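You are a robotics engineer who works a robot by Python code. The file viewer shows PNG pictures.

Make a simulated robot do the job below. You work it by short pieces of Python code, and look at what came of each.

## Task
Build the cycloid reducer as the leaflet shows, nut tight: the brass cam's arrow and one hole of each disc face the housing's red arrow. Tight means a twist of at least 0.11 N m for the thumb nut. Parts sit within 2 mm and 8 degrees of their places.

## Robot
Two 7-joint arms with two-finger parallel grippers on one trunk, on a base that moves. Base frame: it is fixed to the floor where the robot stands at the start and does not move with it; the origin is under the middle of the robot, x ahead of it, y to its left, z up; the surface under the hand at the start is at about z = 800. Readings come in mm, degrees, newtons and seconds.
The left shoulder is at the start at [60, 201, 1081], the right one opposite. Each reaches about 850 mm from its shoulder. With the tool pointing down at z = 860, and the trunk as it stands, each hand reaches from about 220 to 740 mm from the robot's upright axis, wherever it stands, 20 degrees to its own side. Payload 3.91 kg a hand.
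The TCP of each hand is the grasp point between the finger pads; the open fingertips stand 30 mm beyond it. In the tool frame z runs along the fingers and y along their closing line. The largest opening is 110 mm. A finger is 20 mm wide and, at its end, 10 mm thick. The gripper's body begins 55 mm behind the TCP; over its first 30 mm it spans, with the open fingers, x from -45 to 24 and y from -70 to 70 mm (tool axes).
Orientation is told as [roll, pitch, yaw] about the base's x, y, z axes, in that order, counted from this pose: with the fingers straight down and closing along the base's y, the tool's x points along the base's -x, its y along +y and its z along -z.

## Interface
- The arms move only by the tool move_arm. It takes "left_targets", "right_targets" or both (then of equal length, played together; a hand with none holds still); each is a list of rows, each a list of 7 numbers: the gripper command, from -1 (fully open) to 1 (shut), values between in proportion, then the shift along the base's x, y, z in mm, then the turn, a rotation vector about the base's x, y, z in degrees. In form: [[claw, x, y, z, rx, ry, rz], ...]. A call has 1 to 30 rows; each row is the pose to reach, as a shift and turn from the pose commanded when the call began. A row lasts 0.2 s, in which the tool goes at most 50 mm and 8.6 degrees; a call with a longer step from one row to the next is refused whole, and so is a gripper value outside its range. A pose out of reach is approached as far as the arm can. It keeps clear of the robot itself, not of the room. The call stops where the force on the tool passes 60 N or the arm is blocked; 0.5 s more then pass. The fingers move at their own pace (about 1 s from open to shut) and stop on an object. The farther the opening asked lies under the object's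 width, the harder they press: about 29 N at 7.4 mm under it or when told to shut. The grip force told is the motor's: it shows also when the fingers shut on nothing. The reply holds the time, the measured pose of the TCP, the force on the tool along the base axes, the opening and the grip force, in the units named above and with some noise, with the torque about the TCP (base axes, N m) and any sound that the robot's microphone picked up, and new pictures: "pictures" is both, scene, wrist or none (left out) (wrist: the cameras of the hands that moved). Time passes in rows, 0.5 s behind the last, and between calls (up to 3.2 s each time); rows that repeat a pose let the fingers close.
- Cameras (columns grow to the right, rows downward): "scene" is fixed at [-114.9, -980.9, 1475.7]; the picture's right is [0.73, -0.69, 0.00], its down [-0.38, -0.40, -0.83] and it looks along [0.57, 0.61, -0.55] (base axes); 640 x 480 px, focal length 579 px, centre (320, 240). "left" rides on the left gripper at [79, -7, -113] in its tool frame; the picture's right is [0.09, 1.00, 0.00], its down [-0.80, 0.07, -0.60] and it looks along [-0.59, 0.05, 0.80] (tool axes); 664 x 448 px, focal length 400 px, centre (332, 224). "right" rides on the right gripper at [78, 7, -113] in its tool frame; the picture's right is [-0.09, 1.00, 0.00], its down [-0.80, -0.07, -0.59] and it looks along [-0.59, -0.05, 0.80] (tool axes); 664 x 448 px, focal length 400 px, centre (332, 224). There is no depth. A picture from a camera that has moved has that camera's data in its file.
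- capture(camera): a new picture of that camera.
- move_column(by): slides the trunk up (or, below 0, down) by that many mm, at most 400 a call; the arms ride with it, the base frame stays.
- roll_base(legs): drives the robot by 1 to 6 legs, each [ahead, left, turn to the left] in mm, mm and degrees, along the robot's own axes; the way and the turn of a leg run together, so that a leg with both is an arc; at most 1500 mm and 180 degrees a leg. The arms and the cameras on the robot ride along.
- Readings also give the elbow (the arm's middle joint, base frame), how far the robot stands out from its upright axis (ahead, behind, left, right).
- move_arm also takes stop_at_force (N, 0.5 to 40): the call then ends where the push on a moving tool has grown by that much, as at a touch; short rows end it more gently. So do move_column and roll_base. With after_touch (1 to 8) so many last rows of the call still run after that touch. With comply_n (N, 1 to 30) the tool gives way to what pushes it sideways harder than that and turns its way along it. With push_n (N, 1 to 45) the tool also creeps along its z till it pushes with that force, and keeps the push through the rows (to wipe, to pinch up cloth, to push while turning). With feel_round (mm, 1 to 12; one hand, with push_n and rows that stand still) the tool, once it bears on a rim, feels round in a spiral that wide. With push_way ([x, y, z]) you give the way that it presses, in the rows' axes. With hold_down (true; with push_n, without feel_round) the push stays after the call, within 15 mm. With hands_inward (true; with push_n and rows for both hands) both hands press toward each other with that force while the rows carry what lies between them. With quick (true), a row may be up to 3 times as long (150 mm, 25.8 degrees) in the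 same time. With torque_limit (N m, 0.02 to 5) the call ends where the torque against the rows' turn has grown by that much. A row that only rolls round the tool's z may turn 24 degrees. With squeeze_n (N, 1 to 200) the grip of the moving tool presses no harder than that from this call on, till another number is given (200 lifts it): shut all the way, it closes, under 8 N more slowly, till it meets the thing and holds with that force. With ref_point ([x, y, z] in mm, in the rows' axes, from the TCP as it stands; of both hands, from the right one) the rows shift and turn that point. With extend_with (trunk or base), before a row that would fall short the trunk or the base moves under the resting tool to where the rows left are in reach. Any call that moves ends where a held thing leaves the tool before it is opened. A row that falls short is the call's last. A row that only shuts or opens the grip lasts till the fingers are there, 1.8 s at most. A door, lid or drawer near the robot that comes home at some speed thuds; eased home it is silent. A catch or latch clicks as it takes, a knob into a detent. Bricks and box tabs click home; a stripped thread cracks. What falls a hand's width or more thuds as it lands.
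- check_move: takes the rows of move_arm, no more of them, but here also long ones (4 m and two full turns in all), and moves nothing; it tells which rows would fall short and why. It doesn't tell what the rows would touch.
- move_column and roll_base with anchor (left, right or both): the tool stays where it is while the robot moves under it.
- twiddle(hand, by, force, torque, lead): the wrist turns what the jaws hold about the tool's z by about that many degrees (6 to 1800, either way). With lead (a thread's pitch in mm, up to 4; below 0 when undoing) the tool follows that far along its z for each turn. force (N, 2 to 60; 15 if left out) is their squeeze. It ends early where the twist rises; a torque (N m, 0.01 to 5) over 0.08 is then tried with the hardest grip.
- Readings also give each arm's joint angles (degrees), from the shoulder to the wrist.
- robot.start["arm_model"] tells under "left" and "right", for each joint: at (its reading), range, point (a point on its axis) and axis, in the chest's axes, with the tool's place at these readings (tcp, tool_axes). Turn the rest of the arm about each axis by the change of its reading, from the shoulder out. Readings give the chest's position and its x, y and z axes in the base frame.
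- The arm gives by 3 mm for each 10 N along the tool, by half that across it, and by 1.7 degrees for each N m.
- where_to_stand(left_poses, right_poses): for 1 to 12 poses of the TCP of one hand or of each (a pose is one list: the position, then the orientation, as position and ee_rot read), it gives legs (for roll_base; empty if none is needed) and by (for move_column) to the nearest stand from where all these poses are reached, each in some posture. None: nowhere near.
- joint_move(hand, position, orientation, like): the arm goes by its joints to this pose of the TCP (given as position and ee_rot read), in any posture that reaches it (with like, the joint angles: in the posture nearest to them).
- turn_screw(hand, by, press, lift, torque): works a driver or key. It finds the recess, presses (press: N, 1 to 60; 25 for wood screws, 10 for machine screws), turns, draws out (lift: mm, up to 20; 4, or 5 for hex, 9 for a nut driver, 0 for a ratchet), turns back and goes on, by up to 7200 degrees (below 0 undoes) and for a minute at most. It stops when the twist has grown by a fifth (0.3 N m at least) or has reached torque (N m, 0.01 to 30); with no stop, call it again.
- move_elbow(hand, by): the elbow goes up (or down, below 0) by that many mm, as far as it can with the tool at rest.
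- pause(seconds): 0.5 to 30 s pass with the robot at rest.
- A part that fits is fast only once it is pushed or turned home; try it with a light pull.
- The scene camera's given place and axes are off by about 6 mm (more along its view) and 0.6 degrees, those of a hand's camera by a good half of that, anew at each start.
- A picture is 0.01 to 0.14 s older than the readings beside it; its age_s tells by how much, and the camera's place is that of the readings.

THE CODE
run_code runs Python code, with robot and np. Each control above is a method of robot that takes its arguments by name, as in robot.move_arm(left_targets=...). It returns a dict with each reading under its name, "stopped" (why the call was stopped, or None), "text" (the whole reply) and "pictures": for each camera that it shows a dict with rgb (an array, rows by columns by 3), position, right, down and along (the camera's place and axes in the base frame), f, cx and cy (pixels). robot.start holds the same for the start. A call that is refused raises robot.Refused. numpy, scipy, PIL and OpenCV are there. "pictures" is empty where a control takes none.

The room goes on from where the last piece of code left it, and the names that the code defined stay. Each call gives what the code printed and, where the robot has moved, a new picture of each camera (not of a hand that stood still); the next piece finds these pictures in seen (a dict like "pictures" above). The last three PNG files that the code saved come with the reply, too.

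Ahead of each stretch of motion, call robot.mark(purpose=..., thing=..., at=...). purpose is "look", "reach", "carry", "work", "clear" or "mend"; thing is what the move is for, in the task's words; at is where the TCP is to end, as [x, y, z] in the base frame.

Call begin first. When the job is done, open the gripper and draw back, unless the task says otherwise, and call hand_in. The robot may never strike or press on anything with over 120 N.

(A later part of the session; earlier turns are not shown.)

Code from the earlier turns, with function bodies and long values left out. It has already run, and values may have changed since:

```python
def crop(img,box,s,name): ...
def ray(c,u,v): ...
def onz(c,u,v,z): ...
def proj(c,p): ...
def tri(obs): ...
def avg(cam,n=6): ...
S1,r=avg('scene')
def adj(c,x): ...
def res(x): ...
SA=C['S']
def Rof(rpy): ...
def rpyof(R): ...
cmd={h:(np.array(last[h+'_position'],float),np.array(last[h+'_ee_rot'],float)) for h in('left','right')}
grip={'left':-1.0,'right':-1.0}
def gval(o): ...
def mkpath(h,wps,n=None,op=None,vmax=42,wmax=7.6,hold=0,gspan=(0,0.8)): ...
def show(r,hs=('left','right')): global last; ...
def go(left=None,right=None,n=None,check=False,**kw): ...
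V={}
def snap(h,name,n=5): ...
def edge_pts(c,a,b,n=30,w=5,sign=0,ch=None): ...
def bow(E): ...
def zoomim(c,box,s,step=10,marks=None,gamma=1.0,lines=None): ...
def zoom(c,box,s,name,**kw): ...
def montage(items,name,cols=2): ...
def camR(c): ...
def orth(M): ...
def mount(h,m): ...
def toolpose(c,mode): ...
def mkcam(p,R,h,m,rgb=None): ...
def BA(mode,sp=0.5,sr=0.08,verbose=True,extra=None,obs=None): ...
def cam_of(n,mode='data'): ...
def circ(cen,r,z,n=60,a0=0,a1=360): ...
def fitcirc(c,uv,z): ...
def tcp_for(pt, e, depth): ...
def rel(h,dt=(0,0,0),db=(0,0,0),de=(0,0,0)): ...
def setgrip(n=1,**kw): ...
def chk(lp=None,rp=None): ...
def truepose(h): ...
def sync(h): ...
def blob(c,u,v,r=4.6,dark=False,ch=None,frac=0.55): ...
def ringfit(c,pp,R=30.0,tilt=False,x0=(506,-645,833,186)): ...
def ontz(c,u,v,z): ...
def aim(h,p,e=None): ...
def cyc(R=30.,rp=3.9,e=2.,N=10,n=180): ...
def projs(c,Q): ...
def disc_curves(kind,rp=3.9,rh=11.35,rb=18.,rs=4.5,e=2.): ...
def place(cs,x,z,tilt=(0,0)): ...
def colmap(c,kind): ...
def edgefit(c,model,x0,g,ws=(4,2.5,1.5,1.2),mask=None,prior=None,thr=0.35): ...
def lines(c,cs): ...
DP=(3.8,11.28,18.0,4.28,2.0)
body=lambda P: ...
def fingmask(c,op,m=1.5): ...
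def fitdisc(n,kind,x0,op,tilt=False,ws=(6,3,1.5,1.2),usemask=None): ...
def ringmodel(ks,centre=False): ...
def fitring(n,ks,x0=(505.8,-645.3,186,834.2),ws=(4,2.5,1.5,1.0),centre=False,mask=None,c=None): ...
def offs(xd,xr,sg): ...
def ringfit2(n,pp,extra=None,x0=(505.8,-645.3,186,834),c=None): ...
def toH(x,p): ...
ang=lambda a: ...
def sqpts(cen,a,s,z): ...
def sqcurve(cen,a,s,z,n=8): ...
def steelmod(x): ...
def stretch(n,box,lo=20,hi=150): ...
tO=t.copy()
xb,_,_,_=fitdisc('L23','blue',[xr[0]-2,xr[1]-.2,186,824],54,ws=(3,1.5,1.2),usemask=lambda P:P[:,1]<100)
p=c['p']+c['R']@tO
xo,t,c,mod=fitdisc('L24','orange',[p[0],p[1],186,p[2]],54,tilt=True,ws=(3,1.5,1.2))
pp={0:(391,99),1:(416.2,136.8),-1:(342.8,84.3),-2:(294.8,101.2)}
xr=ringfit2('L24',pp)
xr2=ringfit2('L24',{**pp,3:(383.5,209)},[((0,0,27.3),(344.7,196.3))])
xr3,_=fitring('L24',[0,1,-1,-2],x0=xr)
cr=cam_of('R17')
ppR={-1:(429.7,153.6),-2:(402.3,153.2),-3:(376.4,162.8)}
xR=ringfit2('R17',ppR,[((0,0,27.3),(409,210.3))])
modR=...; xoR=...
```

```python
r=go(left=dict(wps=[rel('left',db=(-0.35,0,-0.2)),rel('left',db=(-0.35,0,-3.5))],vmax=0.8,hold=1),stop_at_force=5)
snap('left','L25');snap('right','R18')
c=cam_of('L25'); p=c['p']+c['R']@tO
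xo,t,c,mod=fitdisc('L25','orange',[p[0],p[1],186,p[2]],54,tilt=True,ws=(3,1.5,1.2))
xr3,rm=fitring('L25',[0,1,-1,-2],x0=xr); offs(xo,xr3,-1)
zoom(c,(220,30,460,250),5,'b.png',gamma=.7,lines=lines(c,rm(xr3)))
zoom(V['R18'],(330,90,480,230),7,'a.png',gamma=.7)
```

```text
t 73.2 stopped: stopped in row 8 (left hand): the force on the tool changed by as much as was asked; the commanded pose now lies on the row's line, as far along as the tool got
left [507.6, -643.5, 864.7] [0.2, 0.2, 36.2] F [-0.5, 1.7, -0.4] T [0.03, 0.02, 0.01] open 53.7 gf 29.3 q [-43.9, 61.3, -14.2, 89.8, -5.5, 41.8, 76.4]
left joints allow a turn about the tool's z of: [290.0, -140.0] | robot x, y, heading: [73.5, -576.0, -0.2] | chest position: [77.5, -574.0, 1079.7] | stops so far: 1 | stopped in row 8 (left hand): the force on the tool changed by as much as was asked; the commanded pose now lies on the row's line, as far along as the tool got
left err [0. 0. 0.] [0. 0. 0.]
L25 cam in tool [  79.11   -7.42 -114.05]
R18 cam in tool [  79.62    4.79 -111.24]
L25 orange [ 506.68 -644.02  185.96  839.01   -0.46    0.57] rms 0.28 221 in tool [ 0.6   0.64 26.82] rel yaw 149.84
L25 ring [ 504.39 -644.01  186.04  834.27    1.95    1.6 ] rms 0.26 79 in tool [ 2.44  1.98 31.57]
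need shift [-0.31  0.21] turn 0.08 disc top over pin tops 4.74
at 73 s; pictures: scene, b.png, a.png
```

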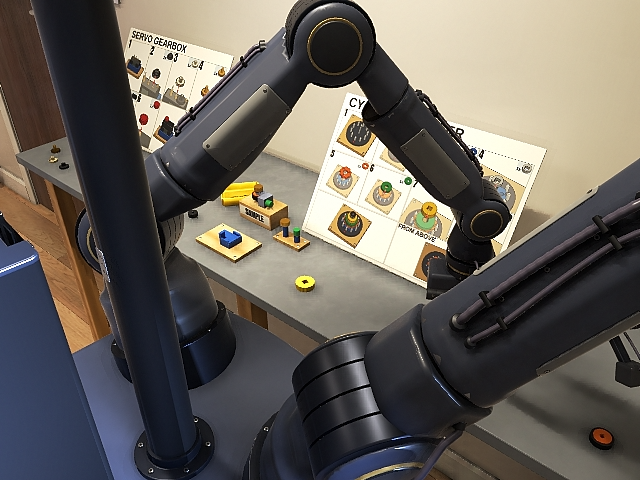

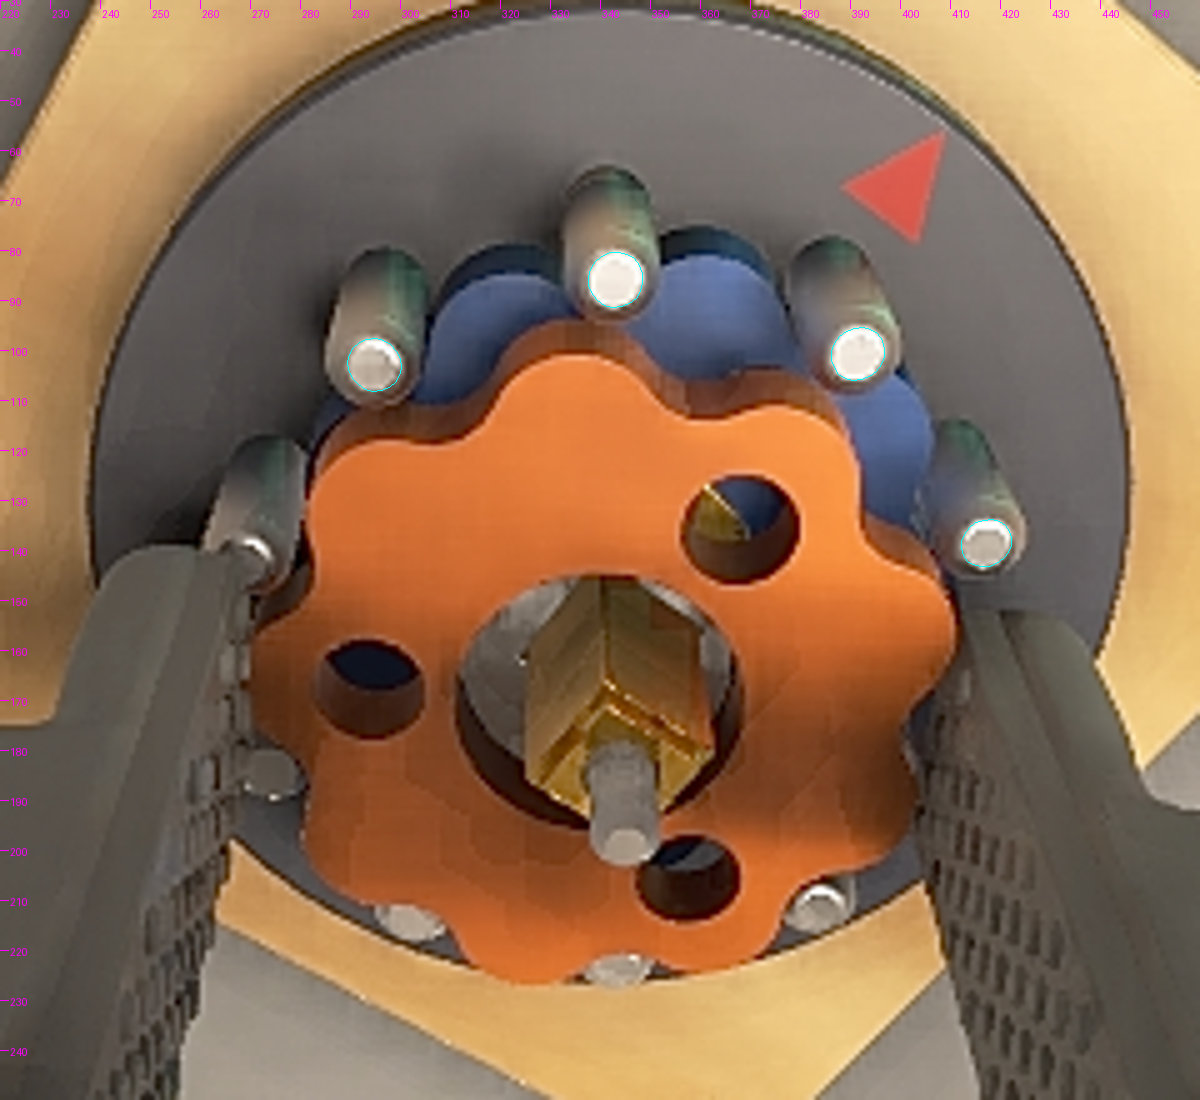

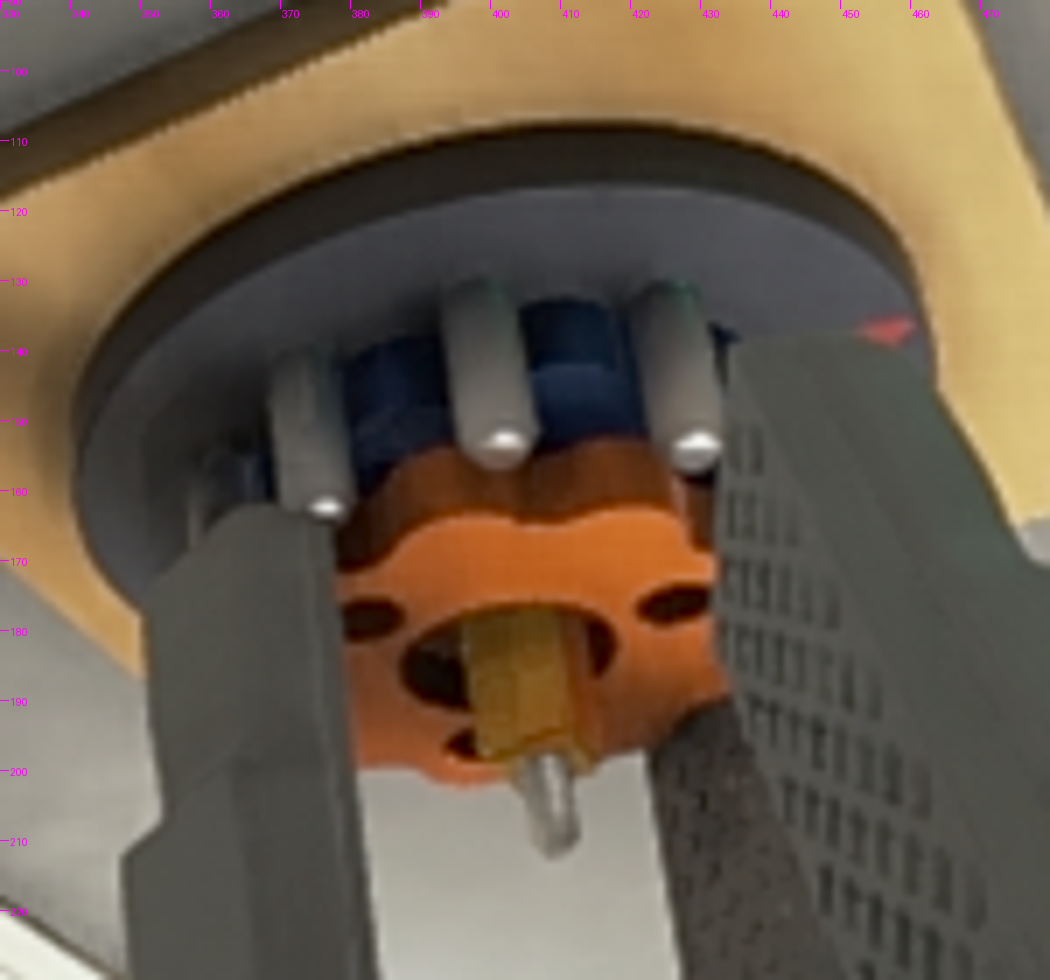

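```python
robot.mark(purpose='clear',thing='orange disc',at=[508,-645,865])
r=robot.move_arm(left_targets=[[1,-0.15,0.2,0,0,0,0],[gval(62),-0.15,0.2,0,0,0,0],[gval(62),-0.15,0.2,0,0,0,0]]); grip['left']=gval(62); show(r,('left',))
snap('left','L26');snap('right','R19')
c=cam_of('L26')
xr3,rm=fitring('L26',[0,1,-1,-2],x0=xr3)
xo,t,c,mod=fitdisc('L26','orange',[xr3[0]+2,xr3[1]+.2,186,xr3[3]-2],62,tilt=True,ws=(8,5,3,1.5,1.2)); offs(xo,xr3,-1)
zoom(c,(220,30,460,250),5,'b.png',gamma=.7,lines=lines(c,rm(xr3))+lines(c,mod(xo)))
zoom(V['R19'],(330,90,480,230),7,'a.png',gamma=.7)
```

```text
t 74.2 stopped: None
left [507.8, -643.8, 865.0] [0.3, 0.2, 36.2] F [-0.3, -0.7, -1.1] T [-0.05, 0.0, -0.01] open 62.4 gf 0.1 q [-43.9, 61.4, -14.2, 89.7, -5.5, 42.0, 76.4]
left joints allow a turn about the tool's z of: [290.0, -140.0] | robot x, y, heading: [73.5, -576.0, -0.2] | chest position: [77.6, -574.1, 1079.8] | stops so far: 1
L26 cam in tool [  79.09   -7.36 -113.96]
R19 cam in tool [  79.65    4.88 -111.25]
L26 ring [ 504.38 -644.05  186.03  834.21    1.98    1.6 ] rms 0.21 77 in tool [ 2.46  2.28 31.84]
L26 orange [ 506.63 -644.17  186.84  832.22   -0.23   -0.06] rms 0.27 243 in tool [ 0.71  0.84 33.81] rel yaw 150.72
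need shift [-0.26  0.33] turn -0.81 disc top over pin tops -1.98
at 74 s; pictures: scene, left, b.png, a.png
```

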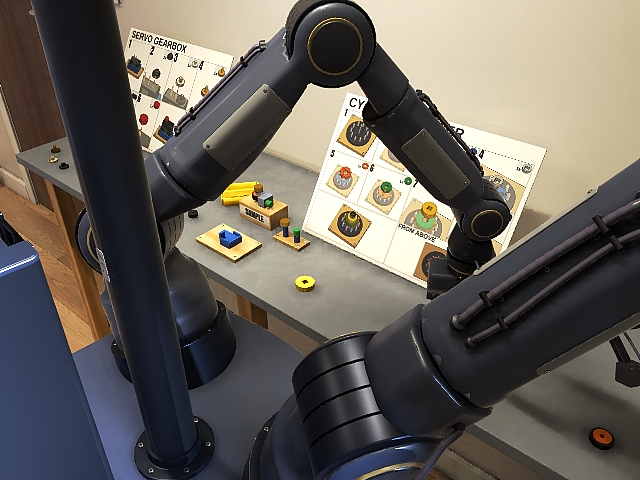

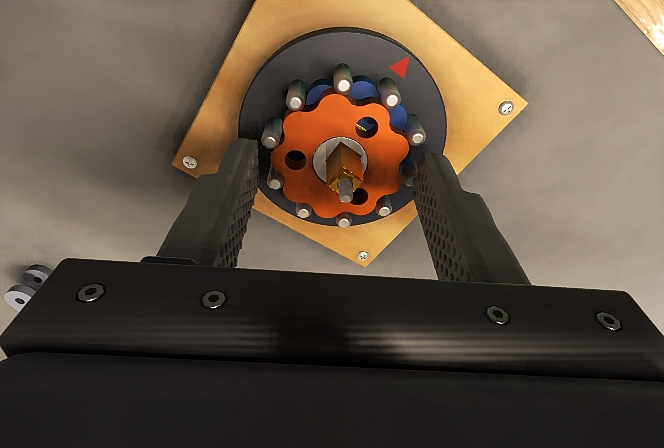

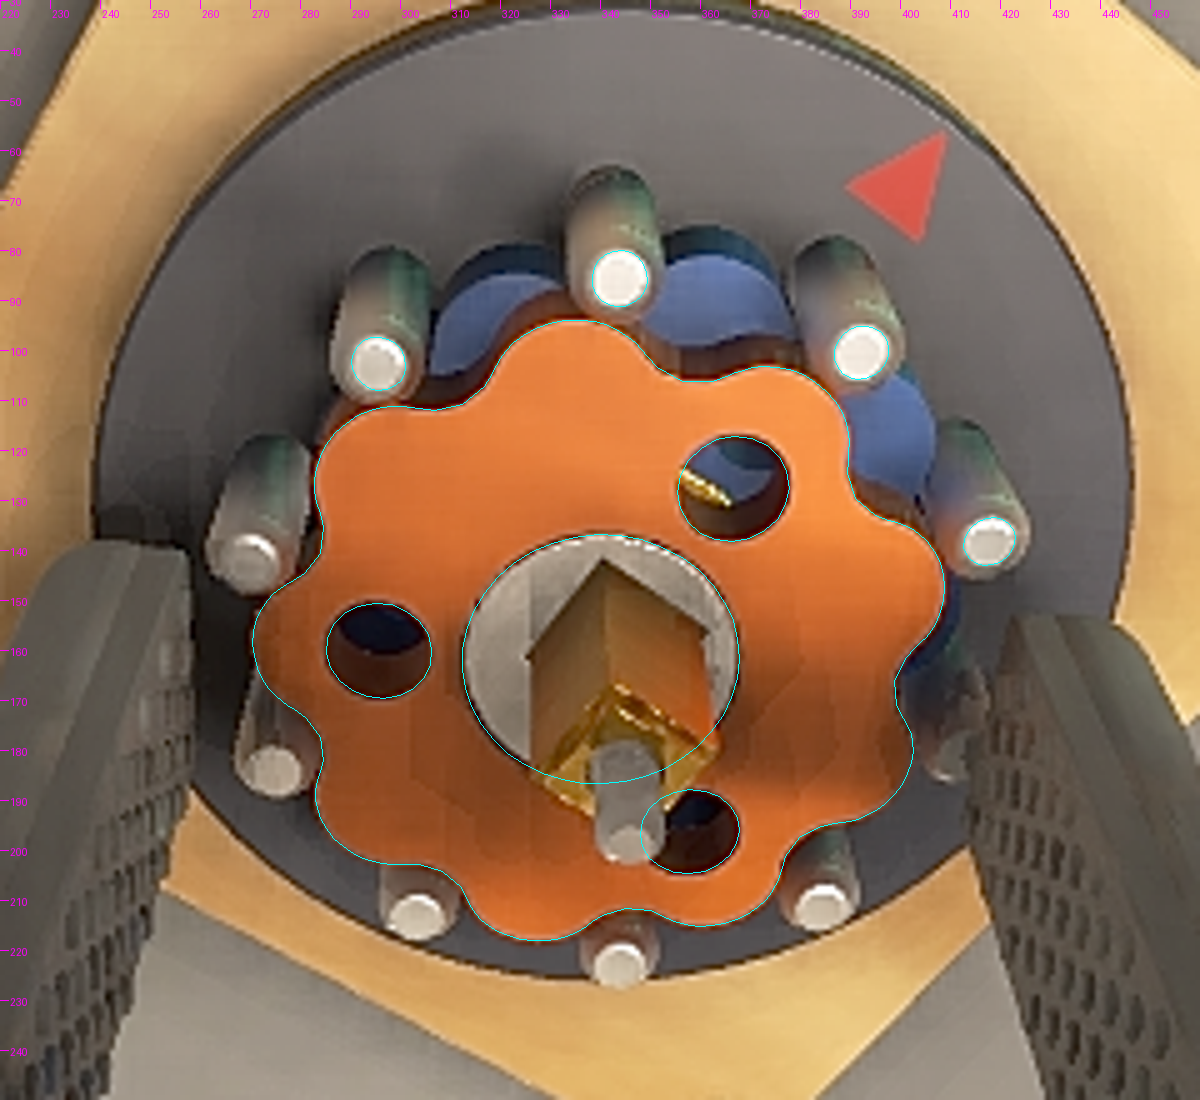

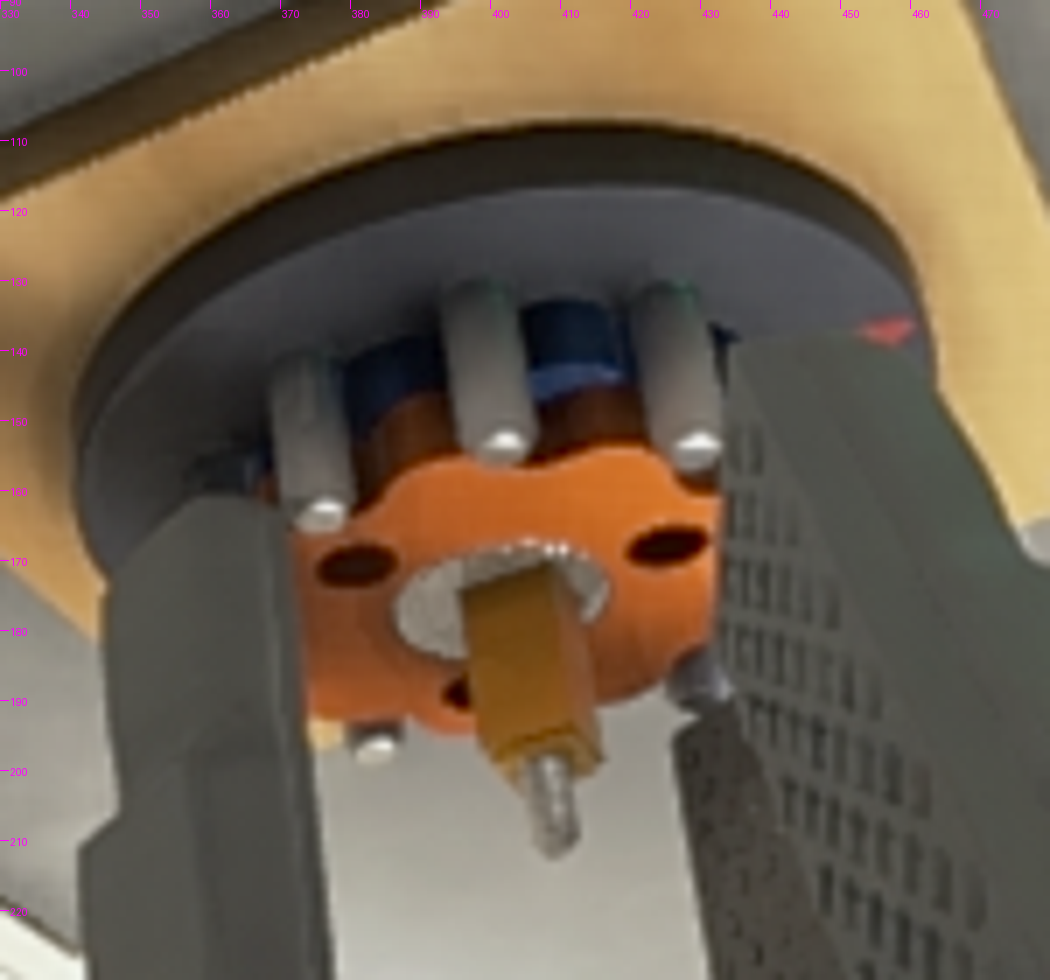

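```python
c=cam_of('L11'); print('blue thickness',[(th,np.round(projs(c,place(disc_curves('blue',*DP),[500.17,-791.28,45.46],806.95-th)[0])[:,1].min(),2)) for th in(0,7,7.5,8)],'seen 96.3')
c=cam_of('L19'); print('orange thickness',[(th,np.round(projs(c,place(disc_curves('orange',*DP),[514.12,-473.33,-89.75],806.92-th)[0])[:,1].min(),2)) for th in(0,7,7.5,8)],'seen 85.7')
c=cam_of('L5')
gm=lambda x:[circ(x[:2],x[3],x[2],61)[:-1],circ(x[:2],x[4],x[2],31)[:-1][::-1]]
for z in(818,821,824):
    cen=onz(c,494,61.5,z)
    x,e,k=edgefit(c,lambda y:gm(np.r_[y[:2],z,y[2:]]),[cen[0],cen[1],22,7.5],colmap(c,'green'),ws=(5,3,1.5,1.2)); print(z,x,e,k)
print('tri',tri([(c,494,61.7),(SA,159.6,193.7)]))
print('pin L5',onz(c,464.5,42.5,800),'pin R0',onz(cam_of('R0'),649.5,33,801),'scene',onz(SA,162.3,205.5,800))
print('nut',tri([(c,338,54),(cam_of('R0'),564.5,64.7)]))
montage([(V['L5'],(450,15,535,100),8,dict(step=5,gamma=.6)),(V['R0'],(630,10,664,70),11,dict(step=5,gamma=.6)),(S1,(142,180,178,215),18,dict(step=5,gamma=.6)),(V['L5'],(315,28,360,75),14,dict(step=5,gamma=.5))],'a.png')
```

```text
blue thickness [(0, np.float64(103.9)), (7, np.float64(97.36)), (7.5, np.float64(96.91)), (8, np.float64(96.46))] seen 96.3
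orange thickness [(0, np.float64(91.7)), (7, np.float64(86.09)), (7.5, np.float64(85.7)), (8, np.float64(85.32))] seen 85.7
818 [416.29 111.28  23.24   7.46] 0.16 90
821 [415.77 109.99  23.     7.39] 0.16 90
824 [415.25 108.7   22.77   7.32] 0.16 90
tri (array([416.09, 111.35, 817.69]), [array([ 0., -0.]), array([0., 0.])])
pin L5 [410.78  92.18 800.  ] pin R0 [411.1   91.97 801.  ] scene [406.57  88.38 800.  ]
nut (array([434.61,   3.06, 807.33]), [array([-0. ,  0.1]), array([ 0. , -0.1])])
at 74 s; pictures: a.png
```

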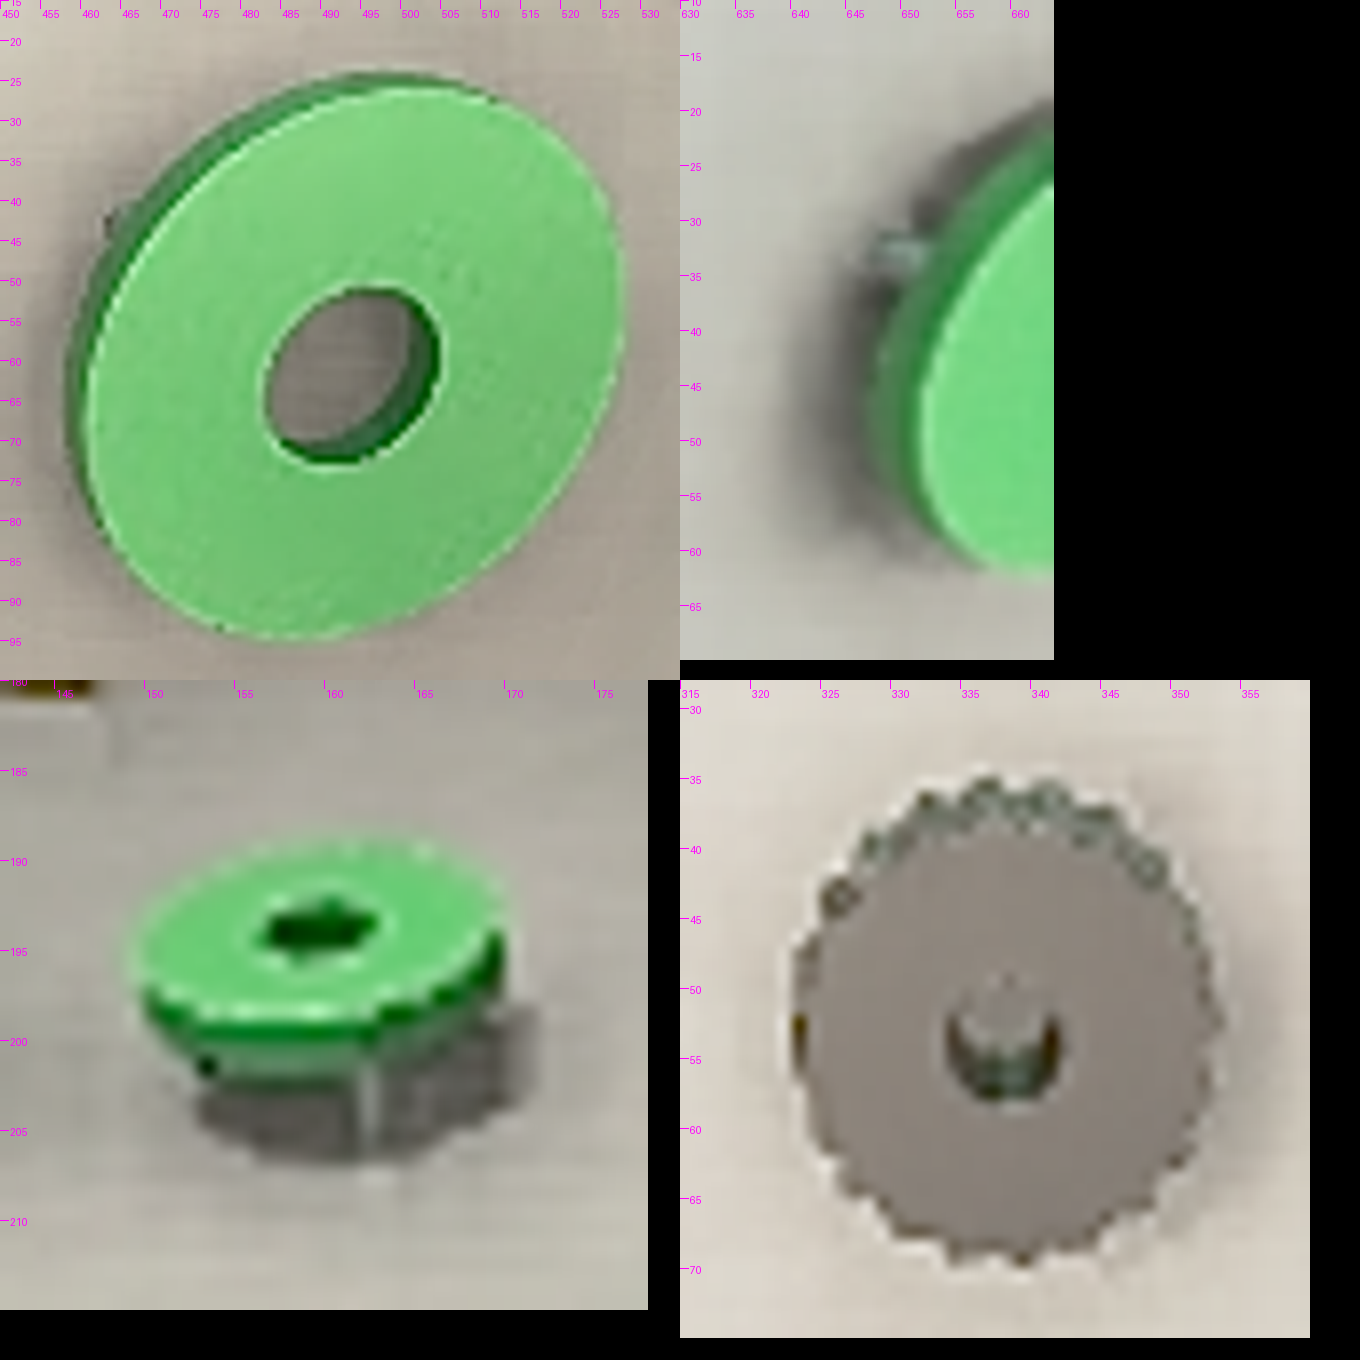

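```python
cmd['left']=(np.array([507.7,-644.8,865.2]),np.array([0.15,0.15,36.2]))
p0=cmd['left'][0]
Lw=dict(wps=[(p0+[0,0,38],(0,0,36.2)),((480,-500,940),(0,0,42)),((425,-50,935),(0,0,68)),((416,110,875),(0,0,75))],op=60,vmax=44)
go(left=Lw,check=True)
rr=mkpath('left',**Lw); print(np.array(rr[:4]))
robot.mark(purpose='reach',thing='green output',at=[416,110,848])
r=go(left=Lw)
snap('left','L27');snap('right','R20')
zoom(V['L27'],(250,50,430,210),6,'b.png',gamma=.7)
print(r['left_elbow'])
```

```text
24 rows every row is in reach
[[-0.13  0.    0.    8.98 -0.01 -0.05  0.  ]
 [-0.12  0.    0.   33.21 -0.03 -0.2   0.  ]
 [-0.12 -1.88  9.04 49.67 -0.03 -0.21  0.34]
 [-0.12 -8.73 42.7  62.22 -0.03 -0.21  1.62]]
t 80.1 stopped: None
left [416.1, 110.0, 874.9] [0.1, -0.1, 74.9] F [0.5, 0.5, 1.2] T [-0.01, 0.01, 0.0] open 60.3 gf 0.1 q [44.0, 45.6, -28.3, 62.3, 12.2, 57.8, 8.5]
left joints allow a turn about the tool's z of: [200.0, -180.0] | robot x, y, heading: [73.4, -576.0, -0.2] | chest position: [77.5, -573.0, 1082.0] | stops so far: 1
left err [ 0.1  0.  -0.1] [ 0.1 -0.1 -0.1]
L27 cam in tool [  78.4    -8.69 -112.75]
R20 cam in tool [  77.38    6.4  -111.94]
[310.7, -130.7, 1246.7]
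at 80 s; pictures: scene, left, b.png
```

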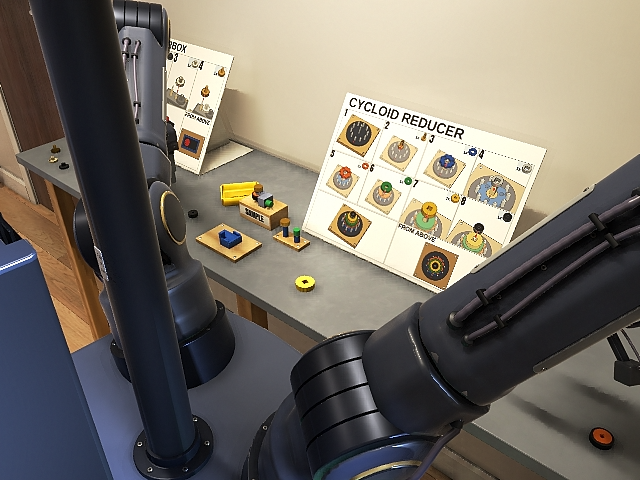

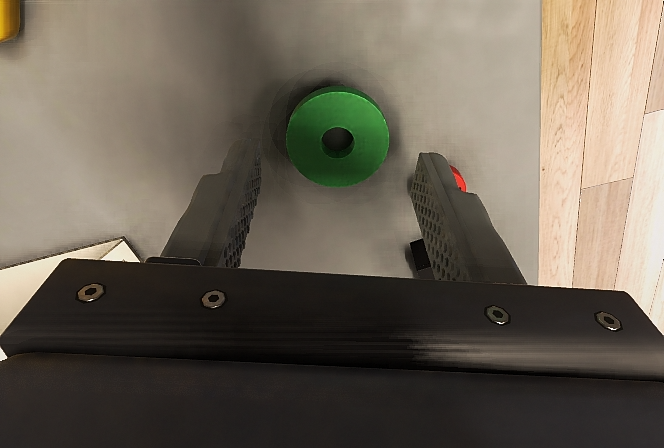

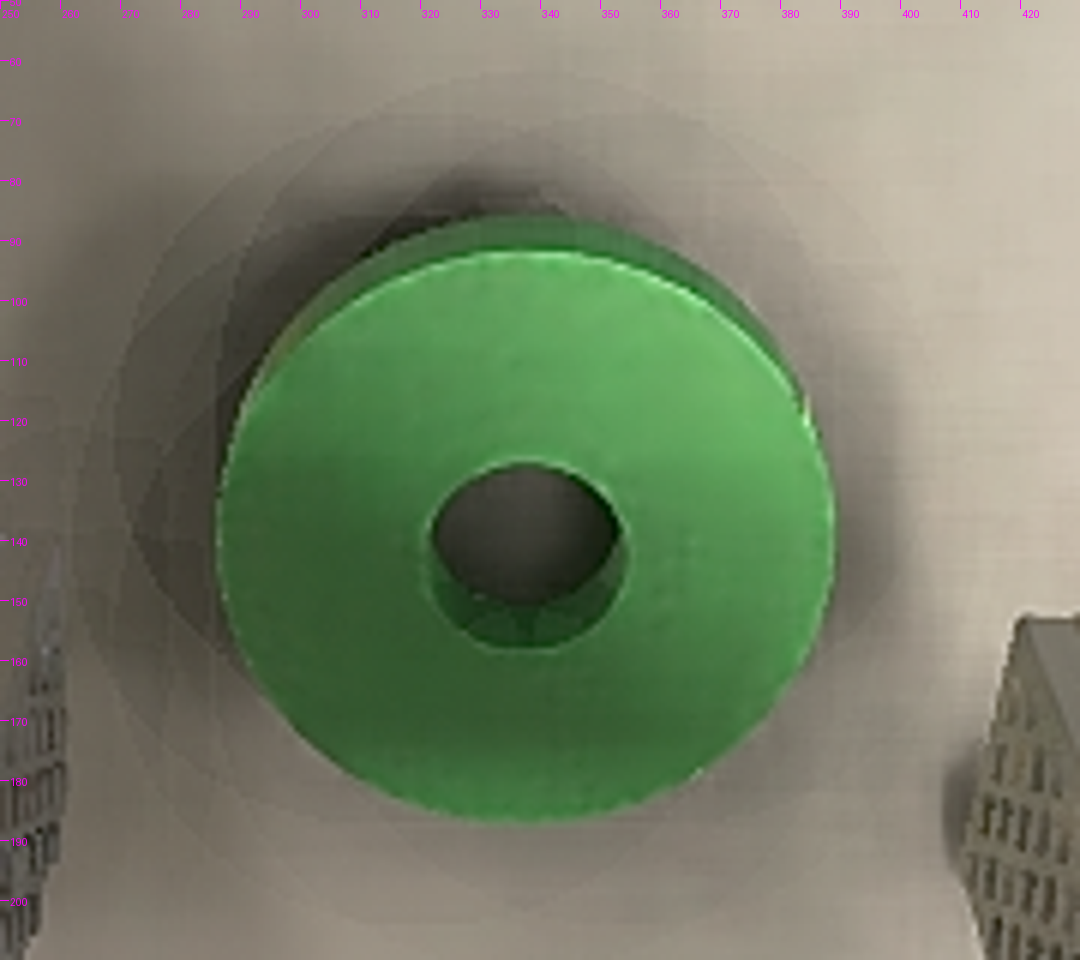

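```python
def fitgreen(n,x0,op,R=23.0,tilt=False,ws=(6,3,1.5,1.2),usemask=None):
    c=cam_of(n)
    mod=lambda x:place([circ((0,0),R,0,73)[:-1,:2],circ((0,0),x[3],0,31)[:-1,:2][::-1]],[x[0],x[1],0],x[2],x[4:6] if tilt else (0,0))
    x,e,k=edgefit(c,mod,list(x0[:3])+[7.5]+([0,0] if tilt else []),colmap(c,'green'),ws=ws,mask=usemask or fingmask(c,op),thr=0.25)
    t=c['R'].T@(x[:3]-c['p']); print(n,'green',x,'rms',e,k,'in tool',t); return x,t,c,mod
xg,t,c,mod=fitgreen('L27',(416,110,821),60); t27=t.copy()
print([(th,round(projs(c,circ(xg[:2],23,xg[2]-th,200))[:,1].min(),2)) for th in(0,5,6,7,8)],'seen 91.7, 85.6')
r=go(left=dict(wps=[rel('left',dt=(t[0],t[1],t[2]-26.9))],op=55,vmax=9))
snap('left','L28')
xg,t,c,mod=fitgreen('L28',xg,55)
zoom(c,(250,70,430,230),6,'b.png',gamma=.7)
zoom(c,(315,85,365,115),18,'a.png',gamma=.8,step=5)
```

```text
L27 green [417.94 109.26 821.58   7.38] rms 0.16 94 in tool [ 0.5   0.11 53.04]
[(0, np.float64(91.42)), (5, np.float64(87.58)), (6, np.float64(86.84)), (7, np.float64(86.1)), (8, np.float64(85.37))] seen 91.7, 85.6
t 81.2 stopped: None
left [416.1, 110.8, 848.1] [0.2, 0.0, 74.9] F [-0.1, -0.4, 0.6] T [0.0, 0.01, 0.01] open 55.4 gf 0.1 q [45.1, 48.4, -27.6, 61.7, 12.9, 55.7, 8.3]
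left joints allow a turn about the tool's z of: [200.0, -180.0] | robot x, y, heading: [73.5, -576.0, -0.2] | chest position: [77.5, -572.9, 1082.0] | stops so far: 1
left err [ 0.33  1.25 -0.76] [ 0.2  0.  -0.1]
L28 cam in tool [  78.81   -7.71 -113.83]
L28 green [416.54 109.55 821.36   7.4 ] rms 0.18 87 in tool [ 0.91  0.06 27.57]
at 81 s; pictures: scene, left, b.png, a.png
```

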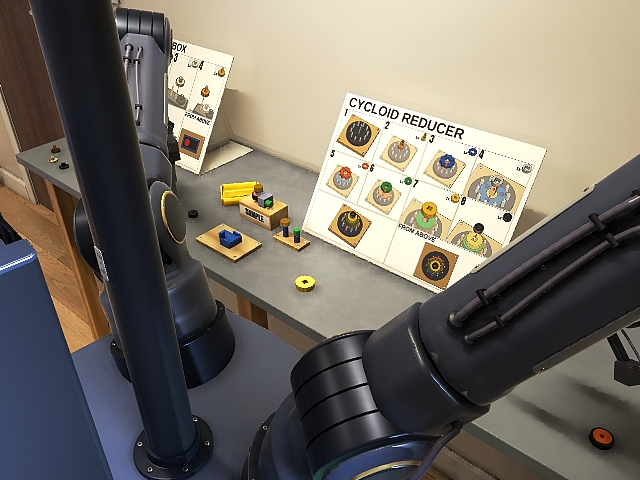

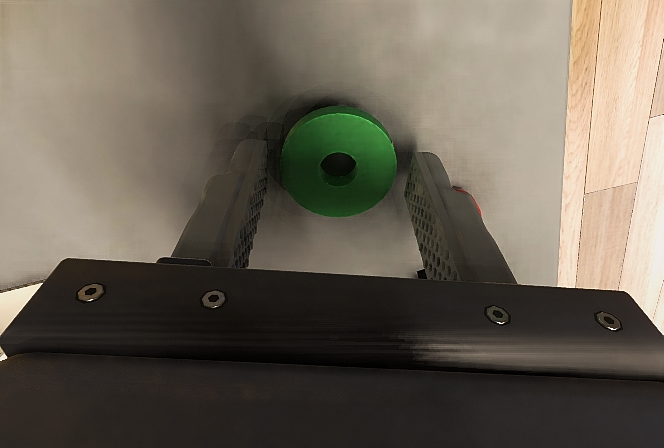

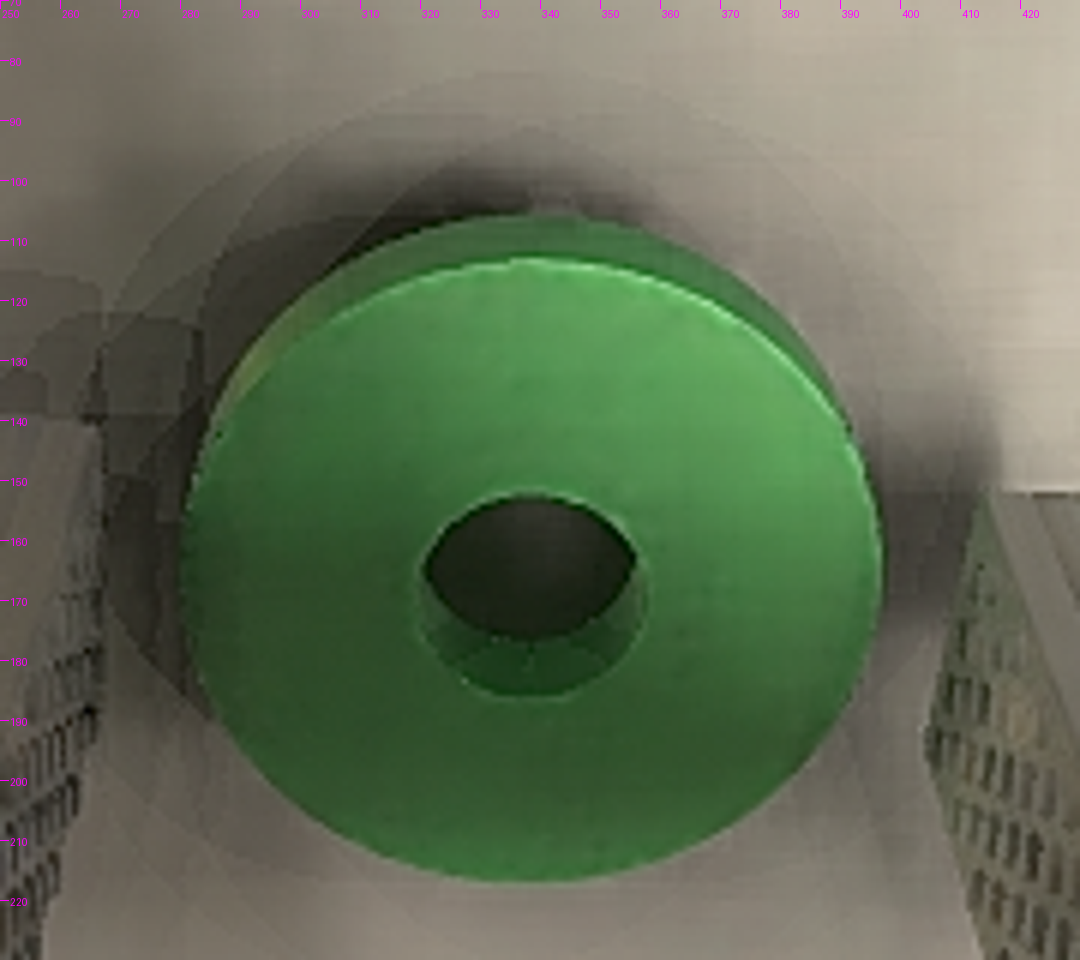

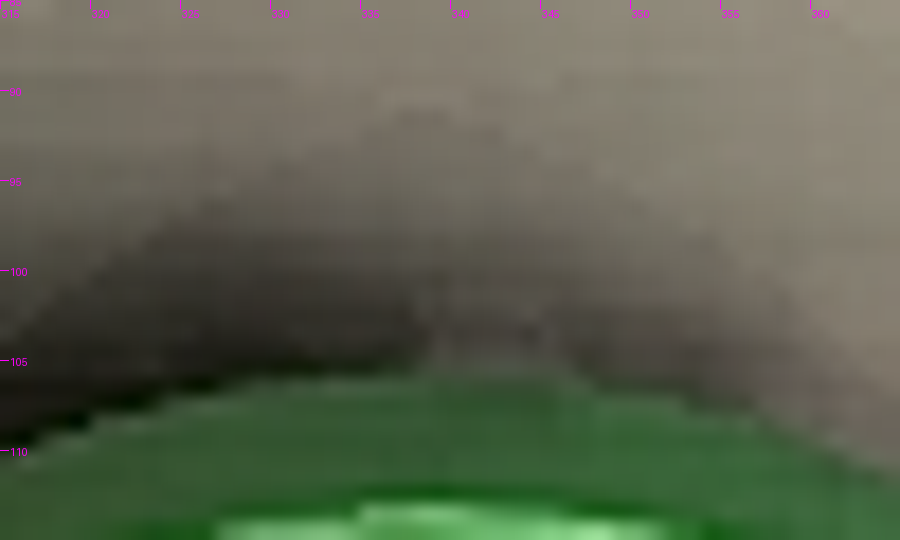

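```python
d=Rof(cmd['left'][1])@np.array([0.6,0,1.4])
r=robot.move_arm(left_targets=[[grip['left'],*d,0,0,0],[grip['left'],*d,0,0,0],[1,*d,0,0,0]]); grip['left']=1.0
cmd['left']=(cmd['left'][0]+d,cmd['left'][1]); show(r,('left',))
snap('left','L29')
xg,t,c,mod=fitgreen('L29',xg,45,tilt=True,ws=(3,1.5,1.2))
xg,t,c,mod=fitgreen('L29',xg,45,ws=(3,1.5,1.2)); tG=t.copy()
zoom(c,(315,85,365,115),18,'a.png',gamma=.8,step=5,marks=[proj(c,c['p']+c['R']@(t+np.array([18*np.cos(a),18*np.sin(a),22]))) for a in np.radians([-10,-5,0,5,10])])
```

```text
t 83.0 stopped: None
left [416.5, 109.5, 848.1] [0.1, -0.2, 74.9] F [0.2, -0.1, 1.0] T [-0.02, 0.05, -0.02] open 44.7 gf 29.1 q [45.0, 48.3, -27.6, 62.3, 12.9, 55.0, 8.1]
left joints allow a turn about the tool's z of: [200.0, -180.0] | robot x, y, heading: [73.4, -576.0, -0.2] | chest position: [77.5, -573.0, 1082.0] | stops so far: 1
L29 cam in tool [  77.12   -7.36 -112.18]
L29 green [417.15 110.56 820.6    7.4    0.35  -0.12] rms 0.18 68 in tool [ 0.26  0.2  26.6 ]
L29 green [417.12 110.4  820.93   7.41] rms 0.18 68 in tool [ 0.42  0.19 26.27]
at 83 s; pictures: scene, left, a.png
```

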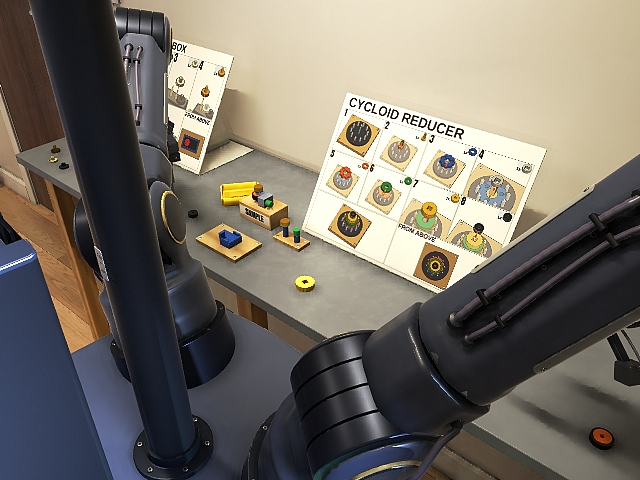

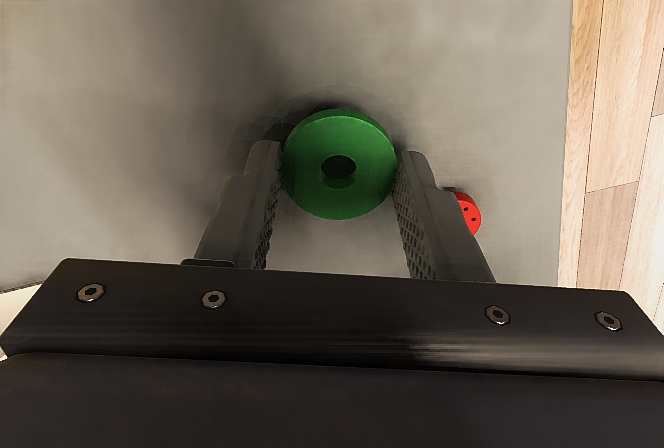

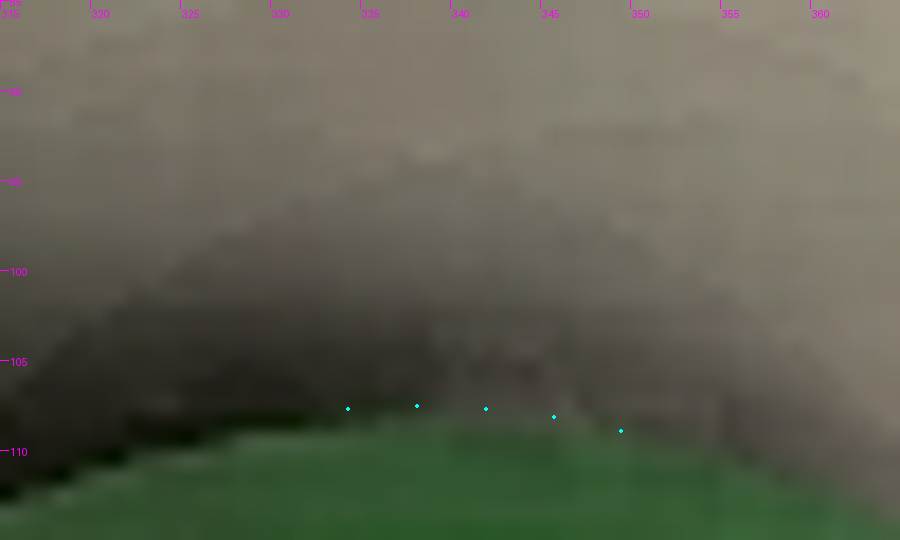

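```python
eG=np.array([0,0,6.8]); pL=np.array([505.8,-645.0,891])-Rof(eG)@tG; print(pL)
robot.mark(purpose='carry',thing='green output, its pins into the discs\' holes',at=[pL[0],pL[1],866])
Lw=dict(wps=[((417,102,895),(0,0,73)),((428,-60,945),(0,0,58)),((485,-520,945),(0,0,17)),(pL,eG)],vmax=42)
r=go(left=Lw)
snap('left','L30');snap('right','R21')
c=cam_of('L30'); p=c['p']+c['R']@tG
xg,t,c,mod=fitgreen('L30',p,45,tilt=True,ws=(3,1.5,1.2))
zoom(c,(220,0,460,230),5,'b.png',gamma=.7)
zoom(V['R21'],(340,100,470,260),7,'a.png',gamma=.7)
```

```text
[ 506.24 -645.14  917.27]
t 89.1 stopped: None
left [507.0, -645.1, 917.6] [-0.2, 0.0, 6.8] F [-0.6, 0.6, -0.1] T [0.02, 0.0, 0.0] open 44.7 gf 29.2 q [-40.7, 54.2, -6.9, 90.1, -13.9, 48.5, 53.2]
left joints allow a turn about the tool's z of: [260.0, -170.0] | robot x, y, heading: [73.4, -576.0, -0.2] | chest position: [77.6, -573.4, 1081.7] | stops so far: 1
left err [0.76 0.04 0.33] [-0.2  0.   0. ]
L30 cam in tool [  78.12   -6.89 -113.28]
R21 cam in tool [  79.4     6.29 -112.82]
L30 green [ 506.96 -645.03  891.44    7.44   -0.42    0.05] rms 0.2 83 in tool [ 0.39  0.24 26.36]
at 89 s; pictures: scene, left, b.png, a.png
```

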